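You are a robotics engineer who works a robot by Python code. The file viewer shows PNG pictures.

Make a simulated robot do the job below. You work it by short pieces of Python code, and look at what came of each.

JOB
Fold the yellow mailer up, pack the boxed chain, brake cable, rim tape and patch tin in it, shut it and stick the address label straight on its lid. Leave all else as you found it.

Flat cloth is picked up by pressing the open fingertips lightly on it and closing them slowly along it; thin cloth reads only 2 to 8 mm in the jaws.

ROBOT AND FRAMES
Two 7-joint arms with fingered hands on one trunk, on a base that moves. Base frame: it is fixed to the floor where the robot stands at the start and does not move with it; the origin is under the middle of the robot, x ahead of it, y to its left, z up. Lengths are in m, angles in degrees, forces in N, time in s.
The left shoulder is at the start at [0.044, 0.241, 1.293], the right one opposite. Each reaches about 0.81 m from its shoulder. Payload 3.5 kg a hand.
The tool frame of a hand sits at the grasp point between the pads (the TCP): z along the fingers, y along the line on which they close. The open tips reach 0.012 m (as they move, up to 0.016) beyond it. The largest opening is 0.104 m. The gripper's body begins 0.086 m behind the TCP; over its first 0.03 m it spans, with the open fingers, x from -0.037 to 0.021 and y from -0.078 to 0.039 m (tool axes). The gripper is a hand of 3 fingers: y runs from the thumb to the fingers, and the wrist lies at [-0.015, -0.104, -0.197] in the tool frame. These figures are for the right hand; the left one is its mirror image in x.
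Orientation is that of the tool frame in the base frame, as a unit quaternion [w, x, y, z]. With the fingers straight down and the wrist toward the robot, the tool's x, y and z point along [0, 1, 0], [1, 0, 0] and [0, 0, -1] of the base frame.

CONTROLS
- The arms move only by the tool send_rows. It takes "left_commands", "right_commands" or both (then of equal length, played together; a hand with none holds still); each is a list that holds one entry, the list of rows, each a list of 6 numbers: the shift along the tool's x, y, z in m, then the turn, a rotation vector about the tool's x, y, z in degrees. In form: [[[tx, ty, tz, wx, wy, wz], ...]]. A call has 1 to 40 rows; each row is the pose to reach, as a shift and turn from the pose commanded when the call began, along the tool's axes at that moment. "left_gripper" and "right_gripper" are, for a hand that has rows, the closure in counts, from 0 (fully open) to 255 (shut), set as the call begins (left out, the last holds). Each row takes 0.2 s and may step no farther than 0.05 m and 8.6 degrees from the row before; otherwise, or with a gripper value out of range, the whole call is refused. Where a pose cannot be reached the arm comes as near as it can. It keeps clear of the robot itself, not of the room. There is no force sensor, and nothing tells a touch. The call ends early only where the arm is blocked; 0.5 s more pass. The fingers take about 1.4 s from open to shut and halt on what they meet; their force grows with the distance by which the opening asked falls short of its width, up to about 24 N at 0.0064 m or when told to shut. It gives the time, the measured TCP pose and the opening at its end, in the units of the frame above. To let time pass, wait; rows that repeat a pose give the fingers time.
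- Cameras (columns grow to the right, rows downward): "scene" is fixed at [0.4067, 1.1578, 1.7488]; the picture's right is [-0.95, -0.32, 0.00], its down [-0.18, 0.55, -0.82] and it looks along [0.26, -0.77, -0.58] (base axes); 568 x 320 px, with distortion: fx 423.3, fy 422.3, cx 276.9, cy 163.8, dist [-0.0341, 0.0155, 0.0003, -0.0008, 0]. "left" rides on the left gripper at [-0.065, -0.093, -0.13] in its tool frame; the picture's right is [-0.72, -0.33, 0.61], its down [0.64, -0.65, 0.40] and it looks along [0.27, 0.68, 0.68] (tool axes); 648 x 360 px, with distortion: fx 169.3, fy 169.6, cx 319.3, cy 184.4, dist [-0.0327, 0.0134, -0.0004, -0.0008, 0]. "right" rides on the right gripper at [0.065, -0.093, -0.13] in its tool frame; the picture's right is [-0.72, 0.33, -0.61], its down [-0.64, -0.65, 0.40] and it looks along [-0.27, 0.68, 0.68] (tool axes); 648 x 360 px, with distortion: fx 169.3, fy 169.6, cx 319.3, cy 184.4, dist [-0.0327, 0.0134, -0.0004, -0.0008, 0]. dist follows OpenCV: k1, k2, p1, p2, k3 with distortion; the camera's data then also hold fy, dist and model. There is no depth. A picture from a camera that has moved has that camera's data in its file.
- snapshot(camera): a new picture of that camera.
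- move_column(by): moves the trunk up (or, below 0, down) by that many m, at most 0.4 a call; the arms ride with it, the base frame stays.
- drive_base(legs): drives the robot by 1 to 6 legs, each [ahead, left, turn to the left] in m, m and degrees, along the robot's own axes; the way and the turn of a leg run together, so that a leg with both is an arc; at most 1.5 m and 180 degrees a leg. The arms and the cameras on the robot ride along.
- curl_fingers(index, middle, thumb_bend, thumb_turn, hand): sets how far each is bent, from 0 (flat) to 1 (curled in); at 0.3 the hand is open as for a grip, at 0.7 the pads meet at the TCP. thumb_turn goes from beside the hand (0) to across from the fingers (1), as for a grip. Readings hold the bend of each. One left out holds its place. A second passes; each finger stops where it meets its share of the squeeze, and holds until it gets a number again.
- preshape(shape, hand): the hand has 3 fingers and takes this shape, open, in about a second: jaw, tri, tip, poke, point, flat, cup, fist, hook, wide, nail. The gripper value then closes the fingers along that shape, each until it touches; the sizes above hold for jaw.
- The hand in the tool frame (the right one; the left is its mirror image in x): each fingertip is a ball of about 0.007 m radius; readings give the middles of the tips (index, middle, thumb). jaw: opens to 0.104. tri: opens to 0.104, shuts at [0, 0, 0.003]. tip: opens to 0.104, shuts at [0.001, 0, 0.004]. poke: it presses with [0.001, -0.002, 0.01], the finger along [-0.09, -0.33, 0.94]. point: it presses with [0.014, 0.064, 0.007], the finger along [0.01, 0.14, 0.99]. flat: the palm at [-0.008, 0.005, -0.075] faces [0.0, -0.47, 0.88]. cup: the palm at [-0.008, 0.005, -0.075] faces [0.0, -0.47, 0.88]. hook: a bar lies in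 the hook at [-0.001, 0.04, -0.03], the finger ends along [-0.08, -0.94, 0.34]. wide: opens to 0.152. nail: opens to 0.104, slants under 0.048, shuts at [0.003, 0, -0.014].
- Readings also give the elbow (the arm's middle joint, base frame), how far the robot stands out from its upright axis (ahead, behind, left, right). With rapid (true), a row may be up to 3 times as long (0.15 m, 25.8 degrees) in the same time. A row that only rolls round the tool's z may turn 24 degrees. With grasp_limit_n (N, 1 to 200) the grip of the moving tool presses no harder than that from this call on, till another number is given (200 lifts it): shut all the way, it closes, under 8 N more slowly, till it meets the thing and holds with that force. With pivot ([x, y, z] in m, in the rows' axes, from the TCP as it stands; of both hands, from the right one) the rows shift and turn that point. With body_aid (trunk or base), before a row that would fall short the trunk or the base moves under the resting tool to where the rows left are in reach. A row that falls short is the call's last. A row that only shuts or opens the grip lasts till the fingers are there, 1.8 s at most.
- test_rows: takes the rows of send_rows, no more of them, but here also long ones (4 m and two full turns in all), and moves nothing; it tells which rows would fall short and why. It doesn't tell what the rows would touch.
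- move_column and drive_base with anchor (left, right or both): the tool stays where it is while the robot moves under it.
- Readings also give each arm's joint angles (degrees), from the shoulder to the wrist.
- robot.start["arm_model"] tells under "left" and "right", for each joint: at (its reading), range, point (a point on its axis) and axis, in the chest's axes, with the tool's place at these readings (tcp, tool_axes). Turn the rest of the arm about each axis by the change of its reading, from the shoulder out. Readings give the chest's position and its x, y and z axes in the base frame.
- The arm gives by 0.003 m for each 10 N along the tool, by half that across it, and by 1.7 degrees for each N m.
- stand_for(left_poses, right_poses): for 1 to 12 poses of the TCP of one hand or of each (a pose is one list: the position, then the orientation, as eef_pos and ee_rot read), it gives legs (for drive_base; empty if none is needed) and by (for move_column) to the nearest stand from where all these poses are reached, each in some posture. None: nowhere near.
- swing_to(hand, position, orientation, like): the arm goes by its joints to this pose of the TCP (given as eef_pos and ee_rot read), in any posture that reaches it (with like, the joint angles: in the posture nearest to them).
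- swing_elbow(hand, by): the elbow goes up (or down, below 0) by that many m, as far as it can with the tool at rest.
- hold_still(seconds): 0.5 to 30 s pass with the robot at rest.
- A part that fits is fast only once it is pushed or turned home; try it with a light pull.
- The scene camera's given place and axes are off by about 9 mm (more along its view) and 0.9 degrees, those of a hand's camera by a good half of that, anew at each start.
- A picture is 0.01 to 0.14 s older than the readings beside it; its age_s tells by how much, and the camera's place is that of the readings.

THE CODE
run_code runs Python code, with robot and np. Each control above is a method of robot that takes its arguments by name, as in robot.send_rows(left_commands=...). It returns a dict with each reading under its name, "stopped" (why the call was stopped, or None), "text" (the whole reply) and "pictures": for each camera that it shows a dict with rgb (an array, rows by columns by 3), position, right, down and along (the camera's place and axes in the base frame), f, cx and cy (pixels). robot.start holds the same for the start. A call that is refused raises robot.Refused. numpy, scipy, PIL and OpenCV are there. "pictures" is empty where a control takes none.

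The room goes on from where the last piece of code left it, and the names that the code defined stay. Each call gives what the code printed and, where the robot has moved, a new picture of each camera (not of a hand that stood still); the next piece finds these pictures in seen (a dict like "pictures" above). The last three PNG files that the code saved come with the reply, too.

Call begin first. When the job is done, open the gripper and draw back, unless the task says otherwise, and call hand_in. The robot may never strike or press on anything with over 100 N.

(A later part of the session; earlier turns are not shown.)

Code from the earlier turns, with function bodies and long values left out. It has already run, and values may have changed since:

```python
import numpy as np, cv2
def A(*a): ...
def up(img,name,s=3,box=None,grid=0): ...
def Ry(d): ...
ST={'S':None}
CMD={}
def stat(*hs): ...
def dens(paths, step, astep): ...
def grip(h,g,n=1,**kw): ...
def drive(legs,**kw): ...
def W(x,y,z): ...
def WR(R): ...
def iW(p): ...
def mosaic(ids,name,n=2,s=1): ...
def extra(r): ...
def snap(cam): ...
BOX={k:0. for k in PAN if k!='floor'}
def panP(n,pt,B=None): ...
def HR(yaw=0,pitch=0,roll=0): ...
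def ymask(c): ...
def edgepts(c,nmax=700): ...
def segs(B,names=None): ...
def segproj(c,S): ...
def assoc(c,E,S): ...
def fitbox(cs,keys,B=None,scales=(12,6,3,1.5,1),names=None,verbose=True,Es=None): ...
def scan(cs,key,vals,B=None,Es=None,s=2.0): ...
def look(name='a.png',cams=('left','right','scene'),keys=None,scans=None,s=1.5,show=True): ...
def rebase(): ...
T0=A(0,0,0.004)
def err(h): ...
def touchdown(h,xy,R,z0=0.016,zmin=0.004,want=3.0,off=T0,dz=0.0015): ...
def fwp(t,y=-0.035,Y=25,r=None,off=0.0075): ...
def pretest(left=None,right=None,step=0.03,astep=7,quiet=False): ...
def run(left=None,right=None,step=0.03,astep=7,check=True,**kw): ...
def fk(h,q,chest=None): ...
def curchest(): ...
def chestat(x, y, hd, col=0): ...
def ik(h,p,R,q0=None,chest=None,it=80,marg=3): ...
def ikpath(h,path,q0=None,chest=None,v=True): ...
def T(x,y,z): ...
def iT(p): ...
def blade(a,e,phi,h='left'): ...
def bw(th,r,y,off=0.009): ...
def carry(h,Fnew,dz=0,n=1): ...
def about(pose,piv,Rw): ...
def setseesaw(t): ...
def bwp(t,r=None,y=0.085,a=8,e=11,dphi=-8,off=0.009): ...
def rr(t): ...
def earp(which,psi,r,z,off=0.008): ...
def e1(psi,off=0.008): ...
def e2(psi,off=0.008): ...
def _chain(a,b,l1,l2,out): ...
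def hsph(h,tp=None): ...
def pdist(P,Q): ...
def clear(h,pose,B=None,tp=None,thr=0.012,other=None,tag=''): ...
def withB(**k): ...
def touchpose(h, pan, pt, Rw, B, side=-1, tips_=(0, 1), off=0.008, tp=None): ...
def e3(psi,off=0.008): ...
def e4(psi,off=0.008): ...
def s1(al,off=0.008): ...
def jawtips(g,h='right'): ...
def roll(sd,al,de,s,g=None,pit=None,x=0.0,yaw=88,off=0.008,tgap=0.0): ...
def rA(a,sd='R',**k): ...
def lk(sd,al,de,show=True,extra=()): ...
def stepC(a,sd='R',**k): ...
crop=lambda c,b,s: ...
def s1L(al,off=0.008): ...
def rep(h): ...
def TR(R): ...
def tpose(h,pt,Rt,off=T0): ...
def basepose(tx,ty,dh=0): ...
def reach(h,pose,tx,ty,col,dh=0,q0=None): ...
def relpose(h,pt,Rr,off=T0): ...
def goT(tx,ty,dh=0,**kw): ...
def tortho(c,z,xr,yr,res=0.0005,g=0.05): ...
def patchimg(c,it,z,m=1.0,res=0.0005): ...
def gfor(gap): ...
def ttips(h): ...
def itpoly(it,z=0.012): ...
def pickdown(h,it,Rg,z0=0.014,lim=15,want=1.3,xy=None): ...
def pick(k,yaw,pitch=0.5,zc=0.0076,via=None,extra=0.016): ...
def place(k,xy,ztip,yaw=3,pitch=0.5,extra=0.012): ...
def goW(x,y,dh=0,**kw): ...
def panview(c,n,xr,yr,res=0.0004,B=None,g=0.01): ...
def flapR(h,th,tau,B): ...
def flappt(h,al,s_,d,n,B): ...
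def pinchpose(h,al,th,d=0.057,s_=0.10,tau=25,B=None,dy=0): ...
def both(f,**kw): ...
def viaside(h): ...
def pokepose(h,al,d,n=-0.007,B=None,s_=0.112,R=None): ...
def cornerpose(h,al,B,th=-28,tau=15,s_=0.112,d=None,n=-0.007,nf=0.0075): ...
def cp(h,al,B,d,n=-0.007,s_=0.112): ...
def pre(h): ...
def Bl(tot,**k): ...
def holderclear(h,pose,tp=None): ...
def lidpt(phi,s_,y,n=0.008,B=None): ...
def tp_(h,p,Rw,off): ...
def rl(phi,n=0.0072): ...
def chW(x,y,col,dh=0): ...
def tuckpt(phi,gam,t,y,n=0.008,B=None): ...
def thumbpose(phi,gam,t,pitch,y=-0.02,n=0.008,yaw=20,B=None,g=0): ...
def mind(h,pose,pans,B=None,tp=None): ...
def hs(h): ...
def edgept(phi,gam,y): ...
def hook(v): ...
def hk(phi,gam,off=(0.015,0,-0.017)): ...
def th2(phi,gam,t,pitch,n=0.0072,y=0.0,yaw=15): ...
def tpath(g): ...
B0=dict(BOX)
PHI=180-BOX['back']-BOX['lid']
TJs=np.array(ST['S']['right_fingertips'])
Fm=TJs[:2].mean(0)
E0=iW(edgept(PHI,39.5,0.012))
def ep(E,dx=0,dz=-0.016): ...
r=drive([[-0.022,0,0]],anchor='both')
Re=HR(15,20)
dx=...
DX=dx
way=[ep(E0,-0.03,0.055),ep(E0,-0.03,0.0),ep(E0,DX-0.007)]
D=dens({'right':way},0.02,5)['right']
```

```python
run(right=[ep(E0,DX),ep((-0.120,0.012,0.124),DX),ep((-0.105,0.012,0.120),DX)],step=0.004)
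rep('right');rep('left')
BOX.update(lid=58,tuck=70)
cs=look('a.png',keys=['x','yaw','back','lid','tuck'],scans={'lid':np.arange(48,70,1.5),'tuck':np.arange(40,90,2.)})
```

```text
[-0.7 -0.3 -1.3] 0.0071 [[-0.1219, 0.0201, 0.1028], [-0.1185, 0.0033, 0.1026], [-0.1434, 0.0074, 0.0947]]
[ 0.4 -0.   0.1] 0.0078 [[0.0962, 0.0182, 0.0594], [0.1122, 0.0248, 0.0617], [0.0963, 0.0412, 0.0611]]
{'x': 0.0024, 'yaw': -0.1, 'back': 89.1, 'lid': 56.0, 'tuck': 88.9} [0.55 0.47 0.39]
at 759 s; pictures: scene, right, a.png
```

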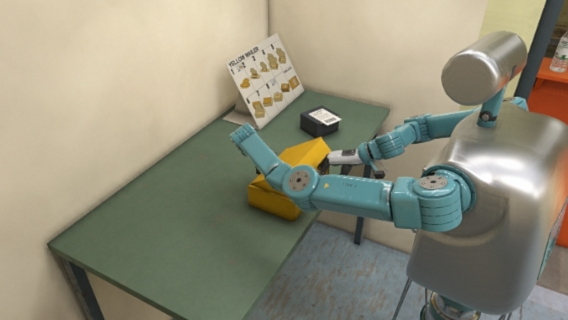

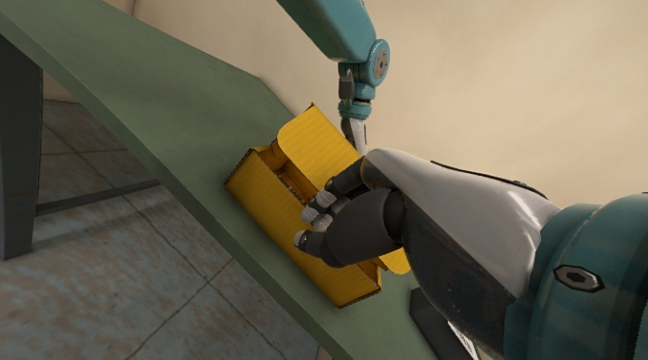

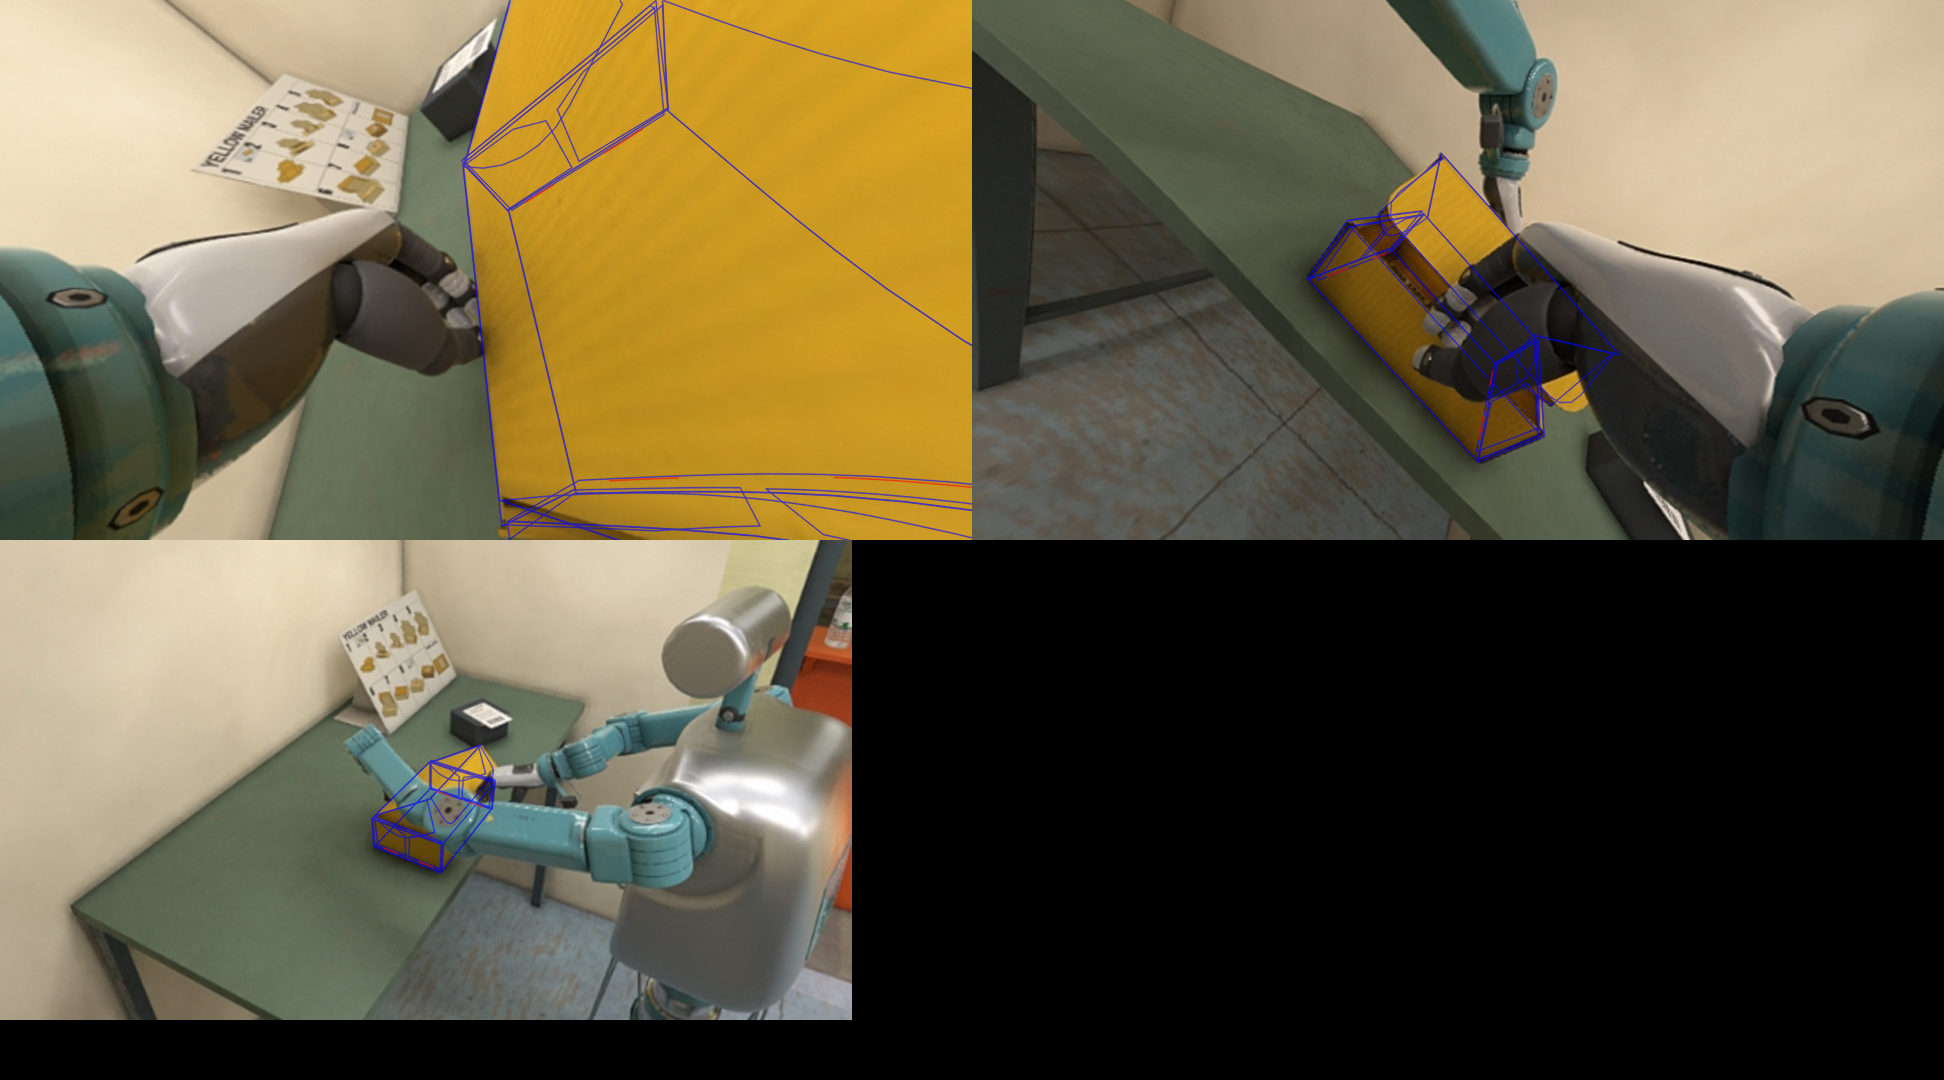

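```python
run(right=[ep((-0.092,0.012,0.118),DX),ep((-0.078,0.012,0.116),DX)],step=0.004)
rep('right');rep('left')
BOX.update(lid=52,tuck=98,x=0.002,back=89)
cs=look('b.png',keys=['lid','tuck'],scans={'lid':np.arange(44,60,1.5),'tuck':np.arange(80,115,2.)})
run(right=[ep((-0.10,0.012,0.122),DX),ep((-0.122,0.012,0.13),DX),ep((-0.14,0.012,0.135),DX)],step=0.005)
rep('right')
BOX.update(lid=56,tuck=62)
cs=look('a.png',keys=['x','y','yaw','back','lid','tuck'],scans={'lid':np.arange(44,66,1.5),'tuck':np.arange(45,80,2.)})
```

```text
[-0.5 -0.9 -1.4] 0.0073 [[-0.0947, 0.0195, 0.0987], [-0.0913, 0.0026, 0.0985], [-0.1162, 0.0068, 0.0906]]
[ 1.1 -1.4  0.4] 0.0066 [[0.0969, 0.0169, 0.0597], [0.1129, 0.0234, 0.062], [0.096, 0.0396, 0.061]]
{'lid': 51.3, 'tuck': 100.4} [0.5  0.34 0.43]
[-1.1 -0.9 -0.6] 0.0071 [[-0.1573, 0.0195, 0.1185], [-0.1539, 0.0027, 0.1183], [-0.1788, 0.0068, 0.1104]]
{'x': 0.0006, 'y': -0.0015, 'yaw': 0.3, 'back': 88.9, 'lid': 54.7, 'tuck': 70.0} [0.62 0.47 0.42]
at 764 s; pictures: scene, right, b.png, a.png
```

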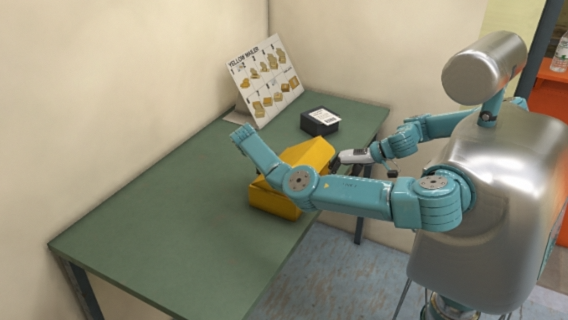

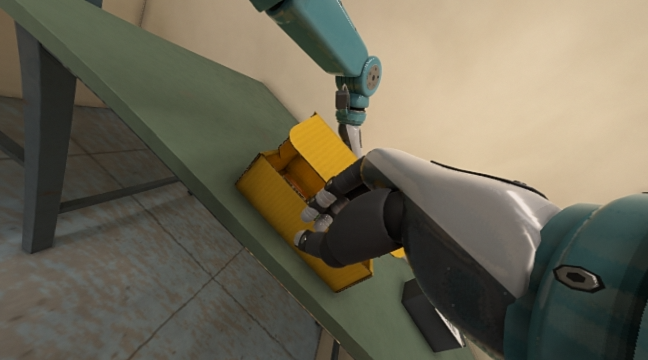

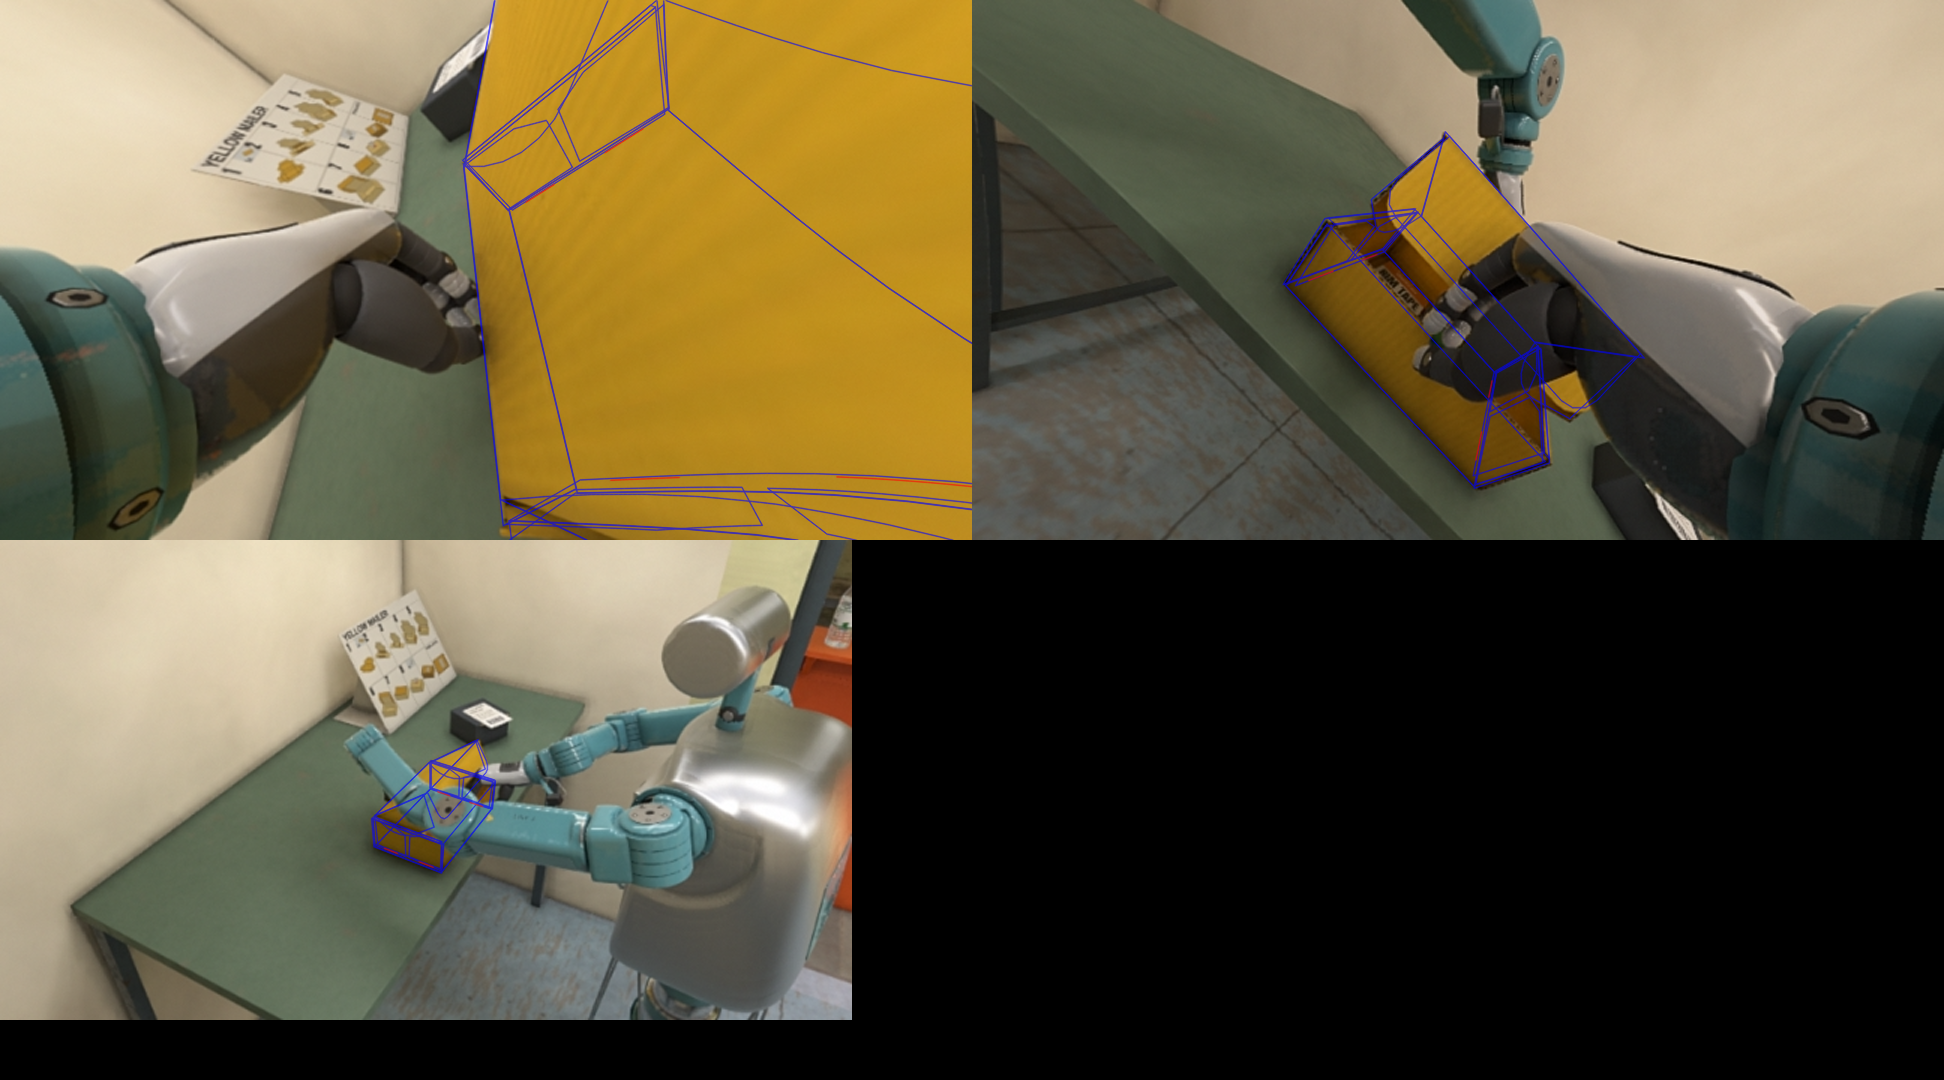

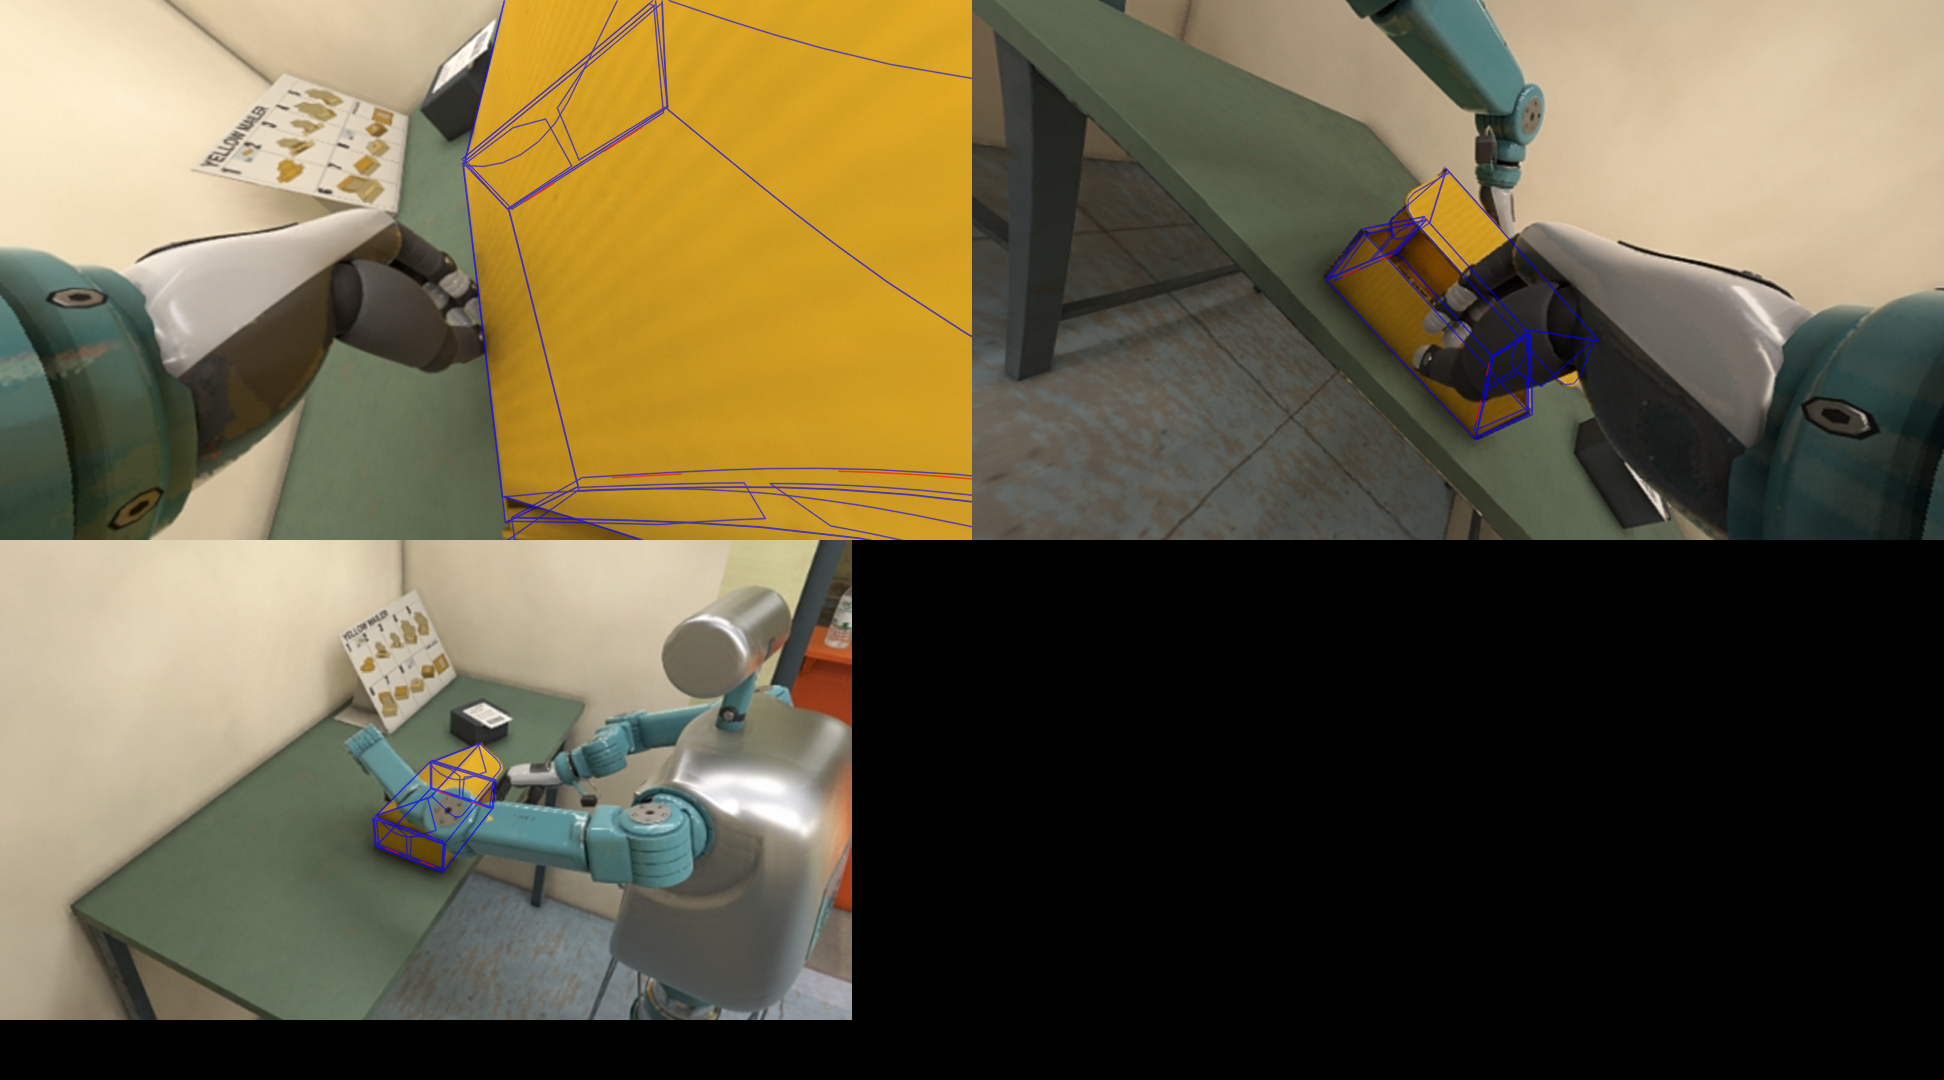

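```python
BOX.update(back=89.5,lid=54.5,tuck=68,x=0.001);B0=dict(BOX);PHI=36
p,R=CMD['right']
run(right=[(p+WR(A(0.005,0,0.075)),WR(HR(8,14)))],rg=235)
run(right=[tp_('right',W(-0.10,0.005,0.215),HR(8,14),T0)])
grip('right',105,n=5)
TC=np.array(ST['S']['right_fingertips']);print(TC.tolist())
def cg(phi,gam,t,n=0.0072,prel=None):
    p,b=tuckpt(phi,gam,t,-0.001,n,B0);return tp_('right',p,Ry(-(36-phi))@HR(6,prel),TC[2]),b
for pr in (6,8,10,12,14):
    P,b=cg(36,104,0.042,prel=pr);clear('right',P,b,tp=TC,other=CMD['left'],thr=0.015,tag=str(pr))
```

```text
[[0.0071, 0.038, 0.0037], [-0.0105, 0.0372, 0.0036], [0.0007, -0.0385, 0.0028]]
6 thT-tuck -1, indT-lid -1, midT-lid -1, th2-tuck 6, ind2-lid 9, mid2-lid 12
8 thT-tuck -1, indT-lid 1, midT-lid 1, th2-tuck 6, ind2-lid 11, mid2-lid 13
10 thT-tuck -1, indT-lid 3, midT-lid 3, th2-tuck 7, ind2-lid 12
12 thT-tuck -1, indT-lid 5, midT-lid 5, th2-tuck 7, ind2-lid 14
14 thT-tuck -1, indT-lid 6, midT-lid 7, th2-tuck 7
at 768 s; pictures: scene, right
```

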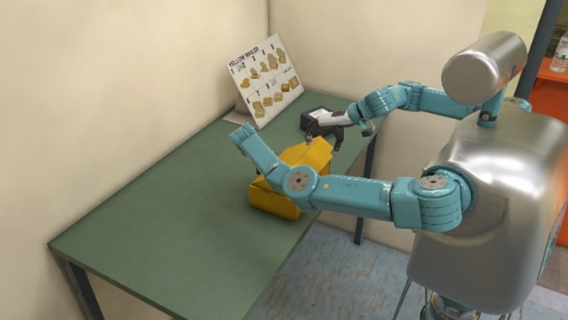

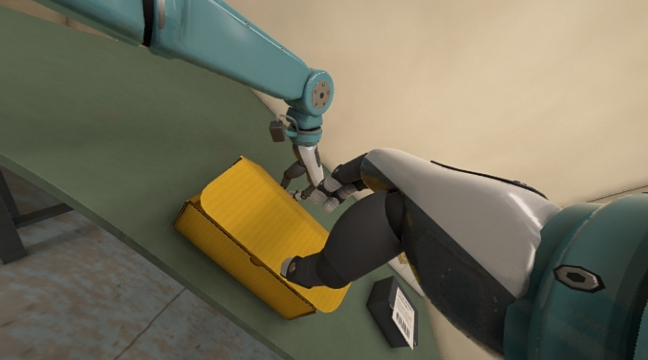

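```python
PRL=7
cs=look('a.png',keys=['lid','tuck'],show=False)
def tt(g): return 0.042+(104-g)*0.00012
way=[cg(36,66,tt(66),0.02,PRL)[0]]
D=dens({'right':way},0.01,5)['right'];print(min((mind('right',P,['tuck','lid','front'],BOX,TC) for P in D),key=lambda x:x[1]))
run(right=way,step=0.015)
run(right=[cg(36,g,tt(g),0.0072,PRL)[0] for g in (66,72,78,84,90,96,101,106)],step=0.005)
rep('right');rep('left')
BOX.update(tuck=100)
cs=look('a.png',keys=['lid','tuck'],scans={'lid':np.arange(48,70,1.5),'tuck':np.arange(70,115,2.)})
```

```text
{'lid': 55.8, 'tuck': 63.2} [0.41 0.5  0.42]
('indT', np.float64(0.011150514199001538))
[-0.6 -0.3  0.1] 0.061 [[0.0046, 0.0096, 0.1434], [0.0055, -0.0074, 0.1434], [-0.0699, -0.0042, 0.1348]]
[-0.8 -0.4 -0.6] 0.0064 [[0.095, 0.0179, 0.0587], [0.111, 0.0244, 0.061], [0.0951, 0.0408, 0.0606]]
{'lid': 55.6, 'tuck': 99.2} [0.21 0.31 0.37]
at 772 s; pictures: scene, right, a.png
```

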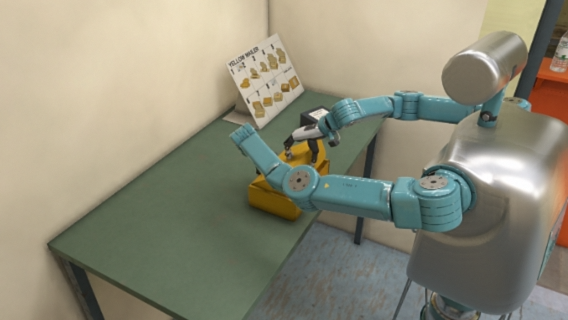

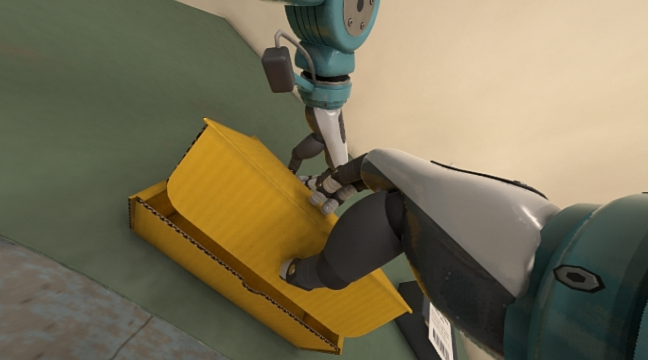

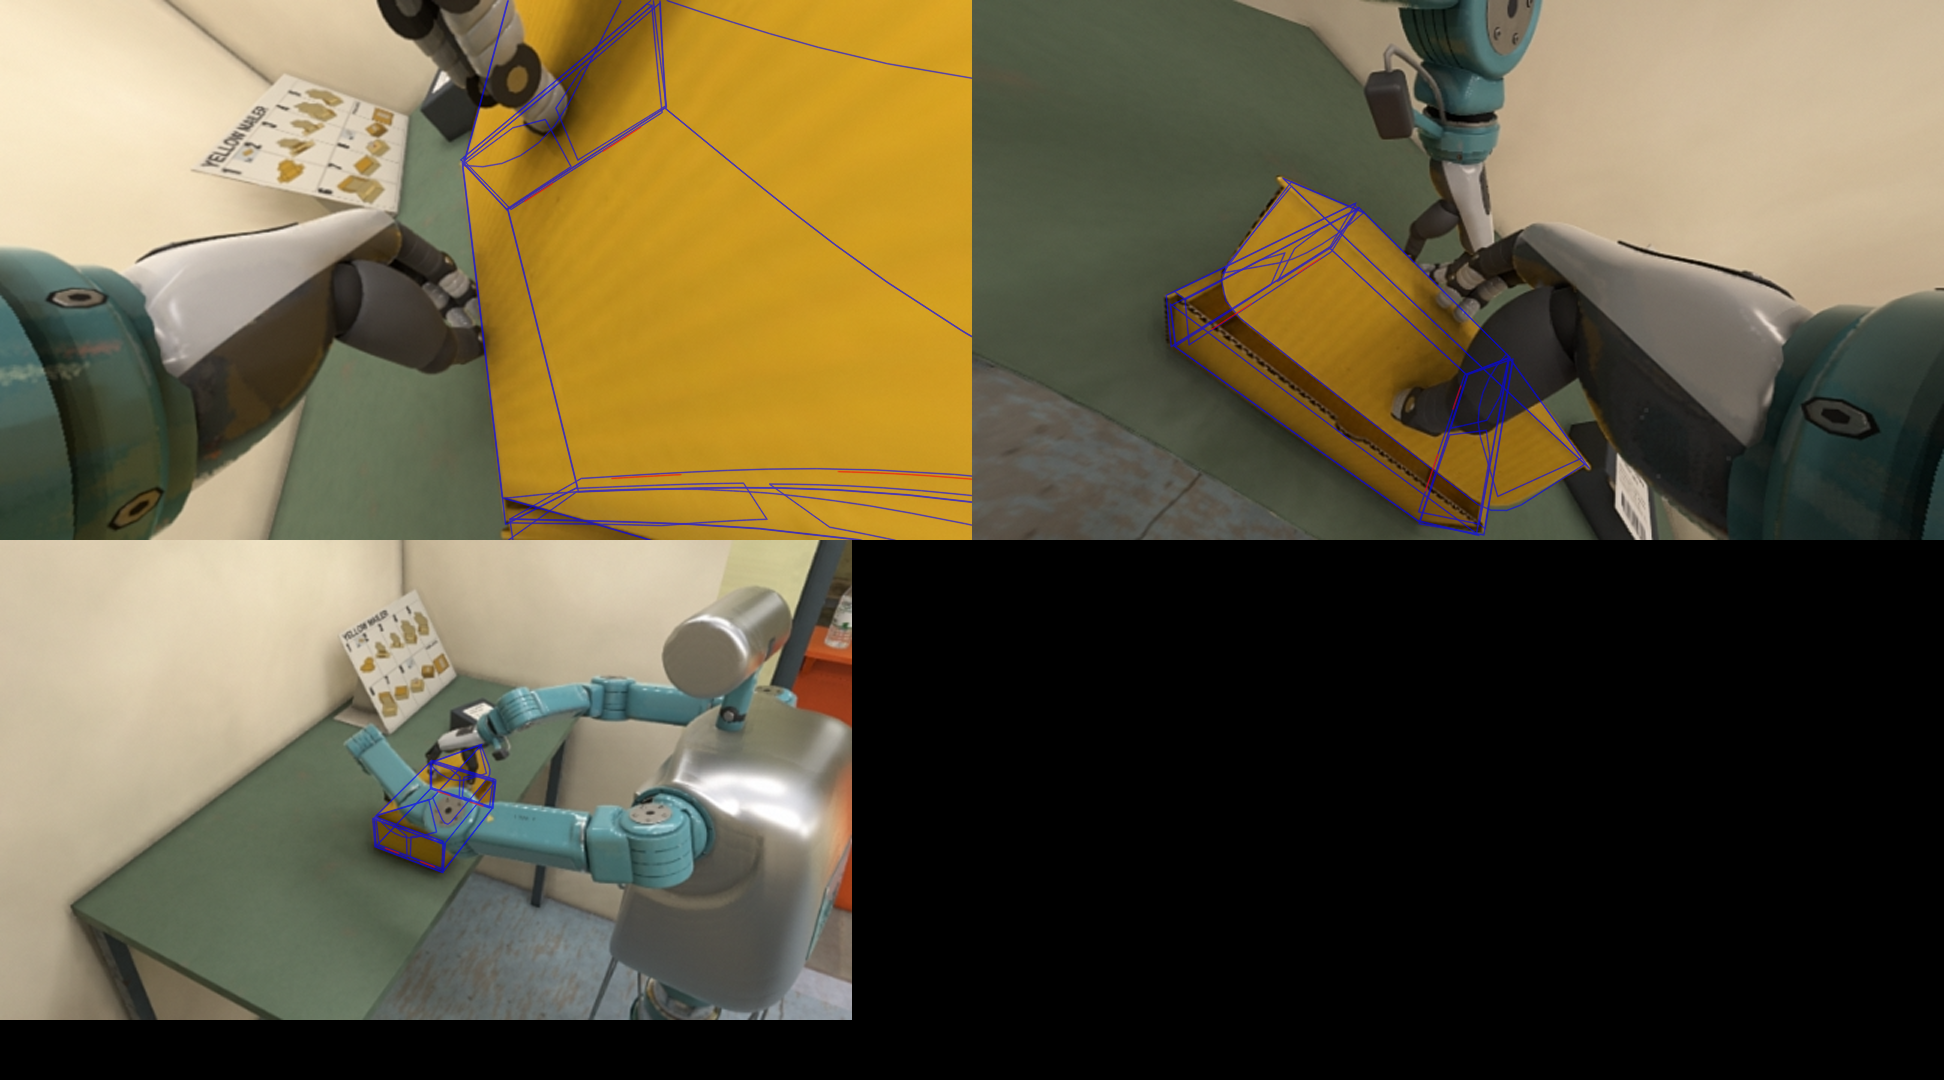

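```python
run(right=[cg(p,g,0.0415,0.0072,PRL)[0] for p,g in ((36,109),(33,110),(30.5,110),(28,110))],step=0.004,astep=2)
rep('right');rep('left')
BOX.update(lid=63.5,tuck=103)
cs=look('a.png',keys=['x','yaw','lid','tuck','front'])
print(iW(panP('tuck',(0.389,0,0.001))),iW(panP('front',(-0.160,0,0.001))))
up(cs[1]['rgb'],'b.png',s=5,box=(110,140,400,360))
```

```text
[ 0.1 -0.1 -0.3] 0.0616 [[0.0034, 0.0106, 0.132], [0.0051, -0.0062, 0.132], [-0.0688, -0.0034, 0.1144]]
[-0.5 -0.3 -0.5] 0.0058 [[0.0953, 0.0179, 0.0588], [0.1112, 0.0245, 0.0611], [0.0948, 0.0409, 0.0597]]
{'x': 0.0018, 'yaw': 0.5, 'lid': 62.9, 'tuck': 107.8, 'front': 90.4} [0.29 0.46 0.39]
[-0.0692 -0.0021  0.0837] [-0.0791 -0.0022  0.0796]
at 774 s; pictures: scene, right, a.png, b.png
```

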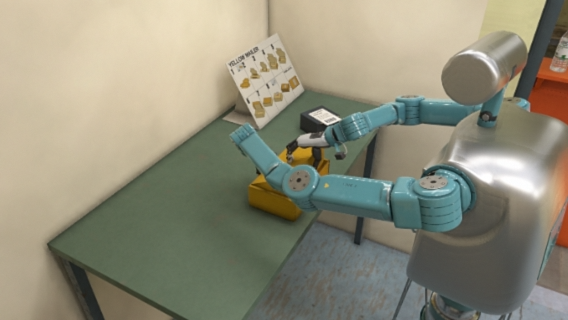

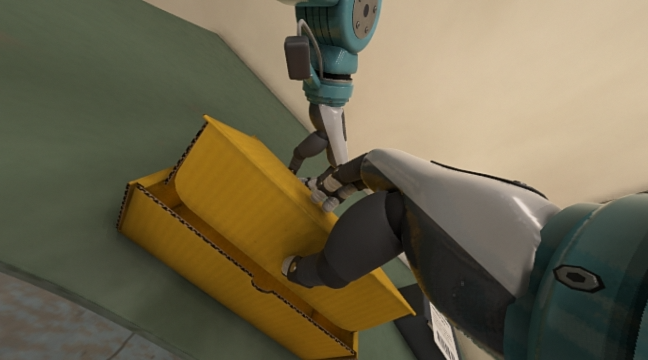

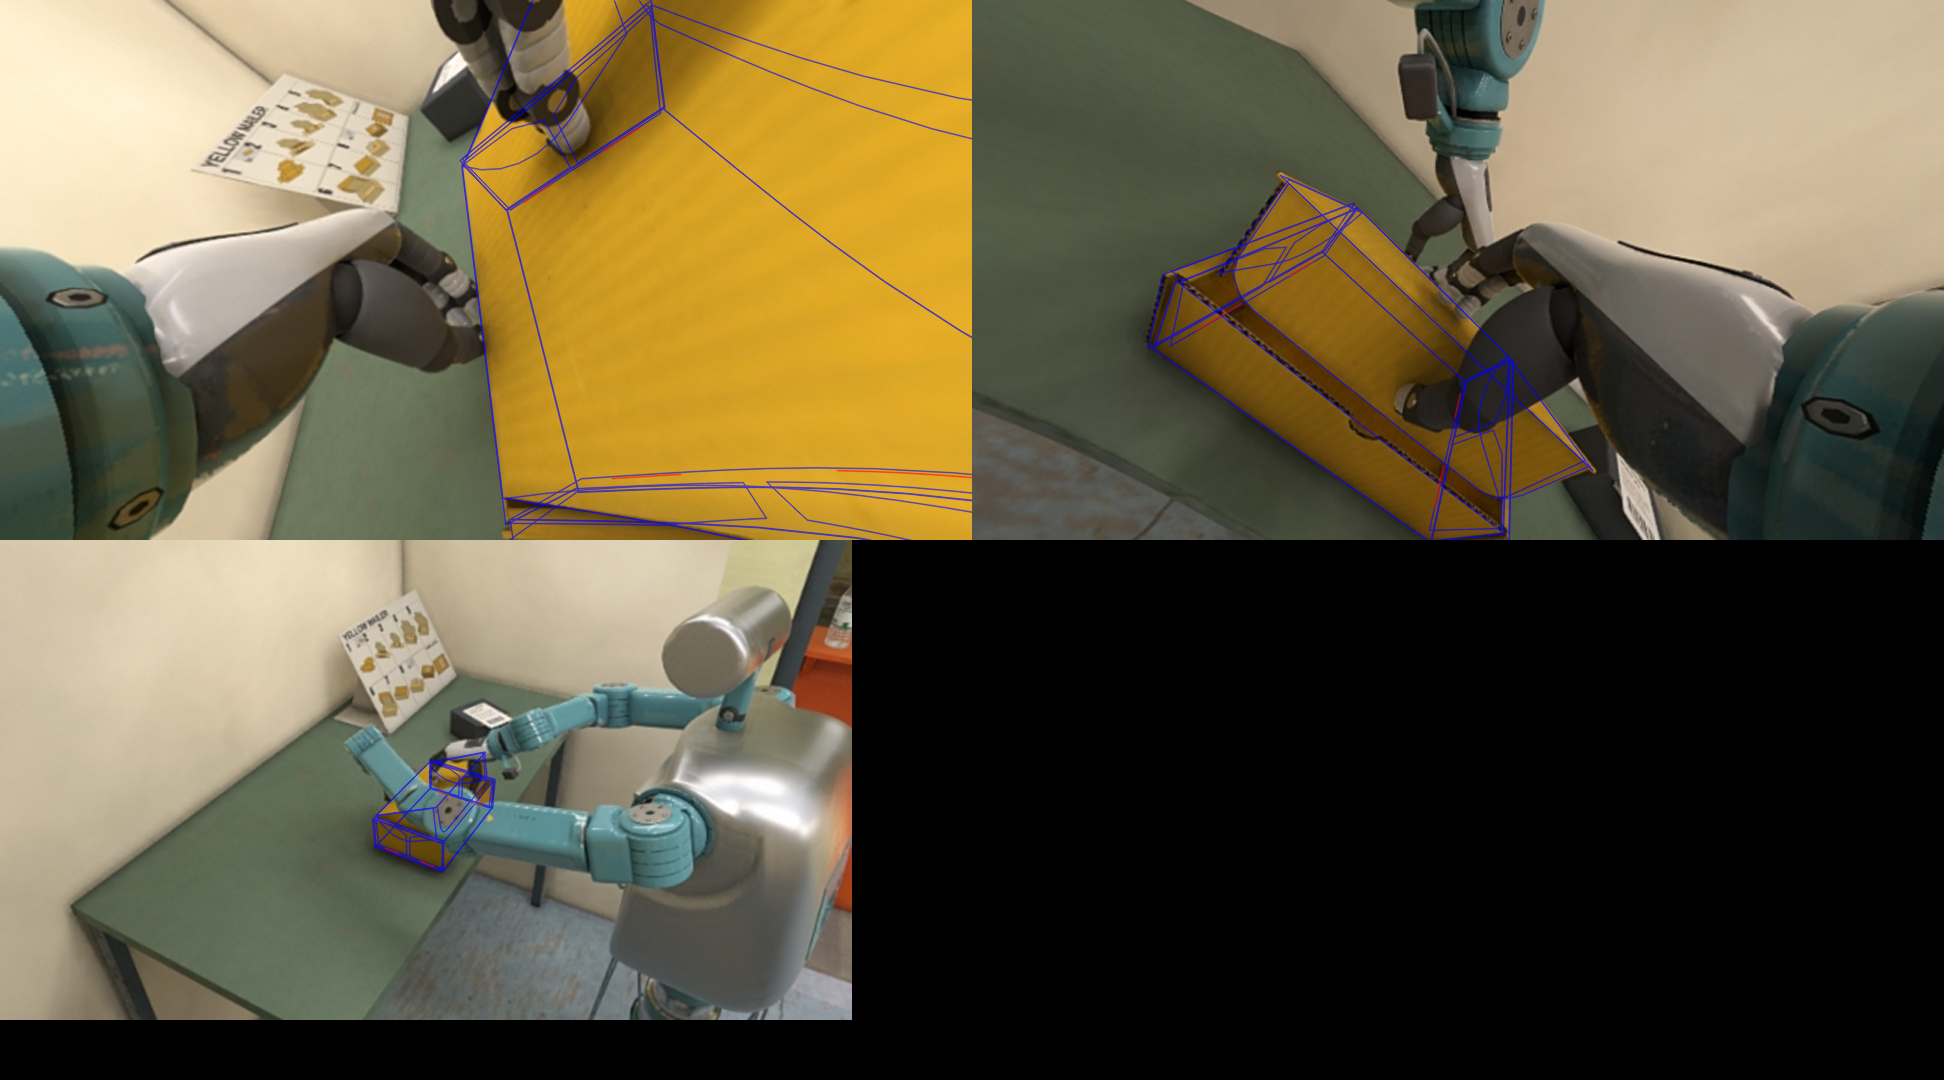

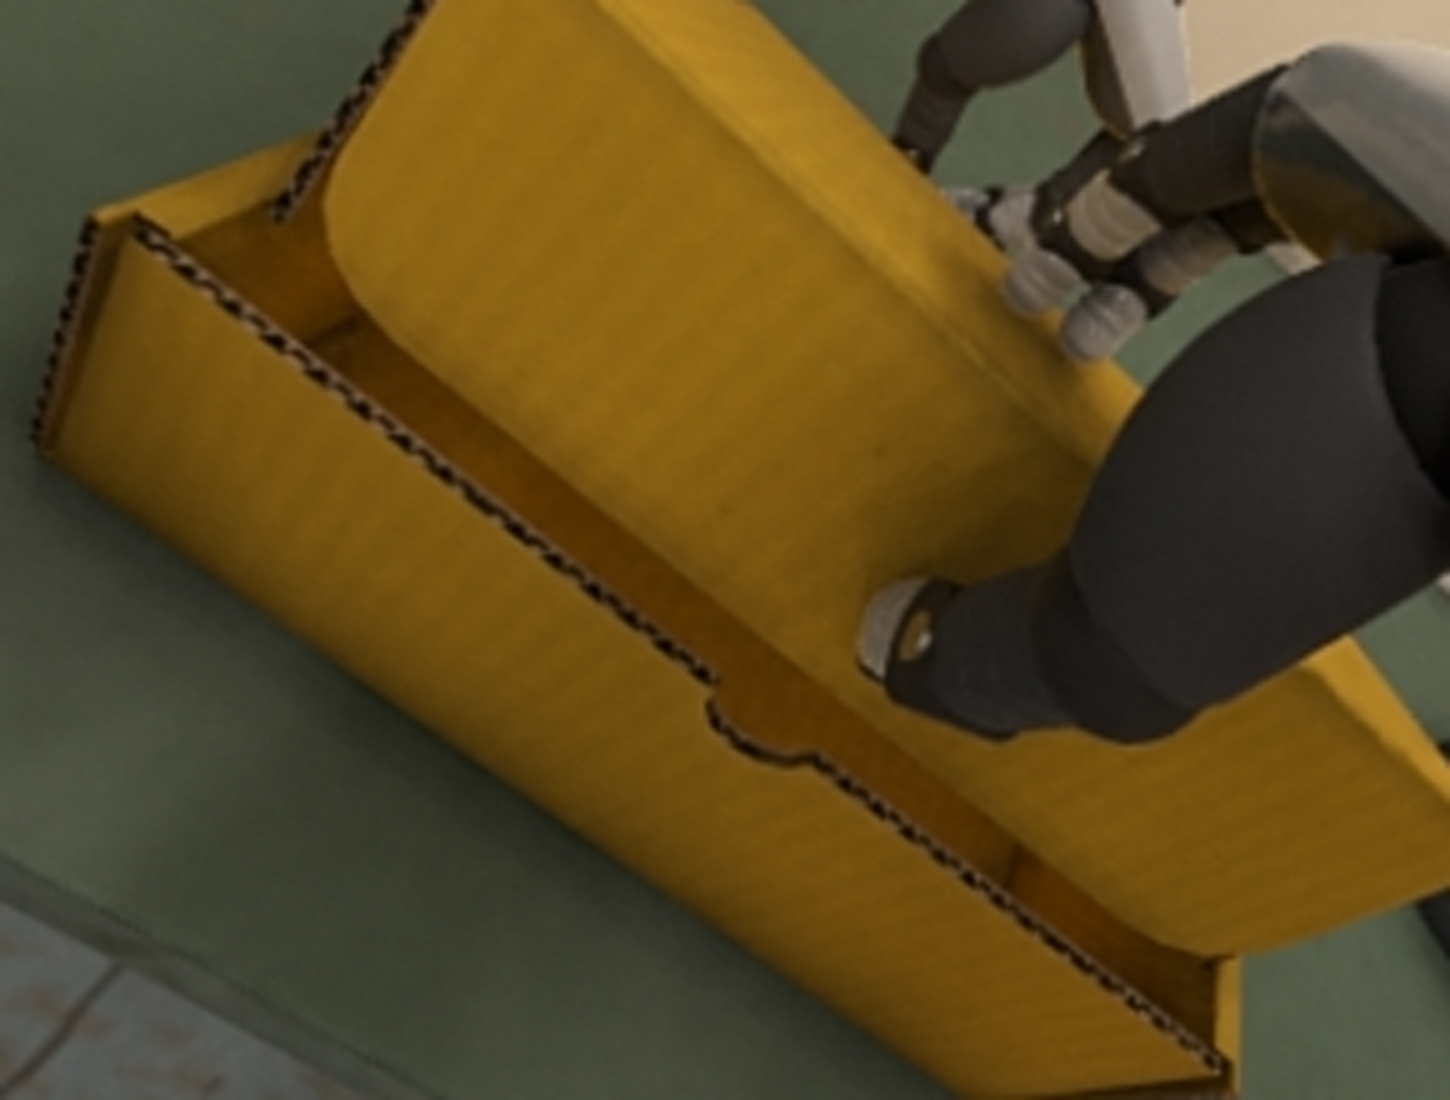

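```python
run(right=[cg(p,g,0.0415,0.0072,PRL)[0] for p,g in ((25.5,109),(23,107),(21,105),(19.5,102))],step=0.004,astep=2)
rep('right');rep('left')
c1=snap('right')
p,R=CMD['right']
run(right=[(p+WR(A(-0.012,0,0.005)),R),(p+WR(A(-0.025,0,0.02)),R),(p+WR(A(-0.025,0,0.05)),R)],step=0.005)
BOX.update(lid=72,tuck=97)
cs=look('a.png',keys=['x','yaw','lid','tuck','front','back'])
mosaic([crop(c,(90,110,420,360),2.8) for c in (c1,cs[1])],'b.png')
```

```text
[ 1.3 -0.2 -0.4] 0.0618 [[-0.0082, 0.0104, 0.121], [-0.0065, -0.0065, 0.1213], [-0.0775, -0.0036, 0.092]]
[-0.4 -0.5 -0.7] 0.0072 [[0.0954, 0.0178, 0.0586], [0.1114, 0.0243, 0.0609], [0.0949, 0.0407, 0.0595]]
{'x': 0.0007, 'yaw': 0.6, 'lid': 71.7, 'tuck': 97.8, 'front': 90.4, 'back': 89.1} [0.57 0.54 0.44]
at 779 s; pictures: scene, right, a.png, b.png
```

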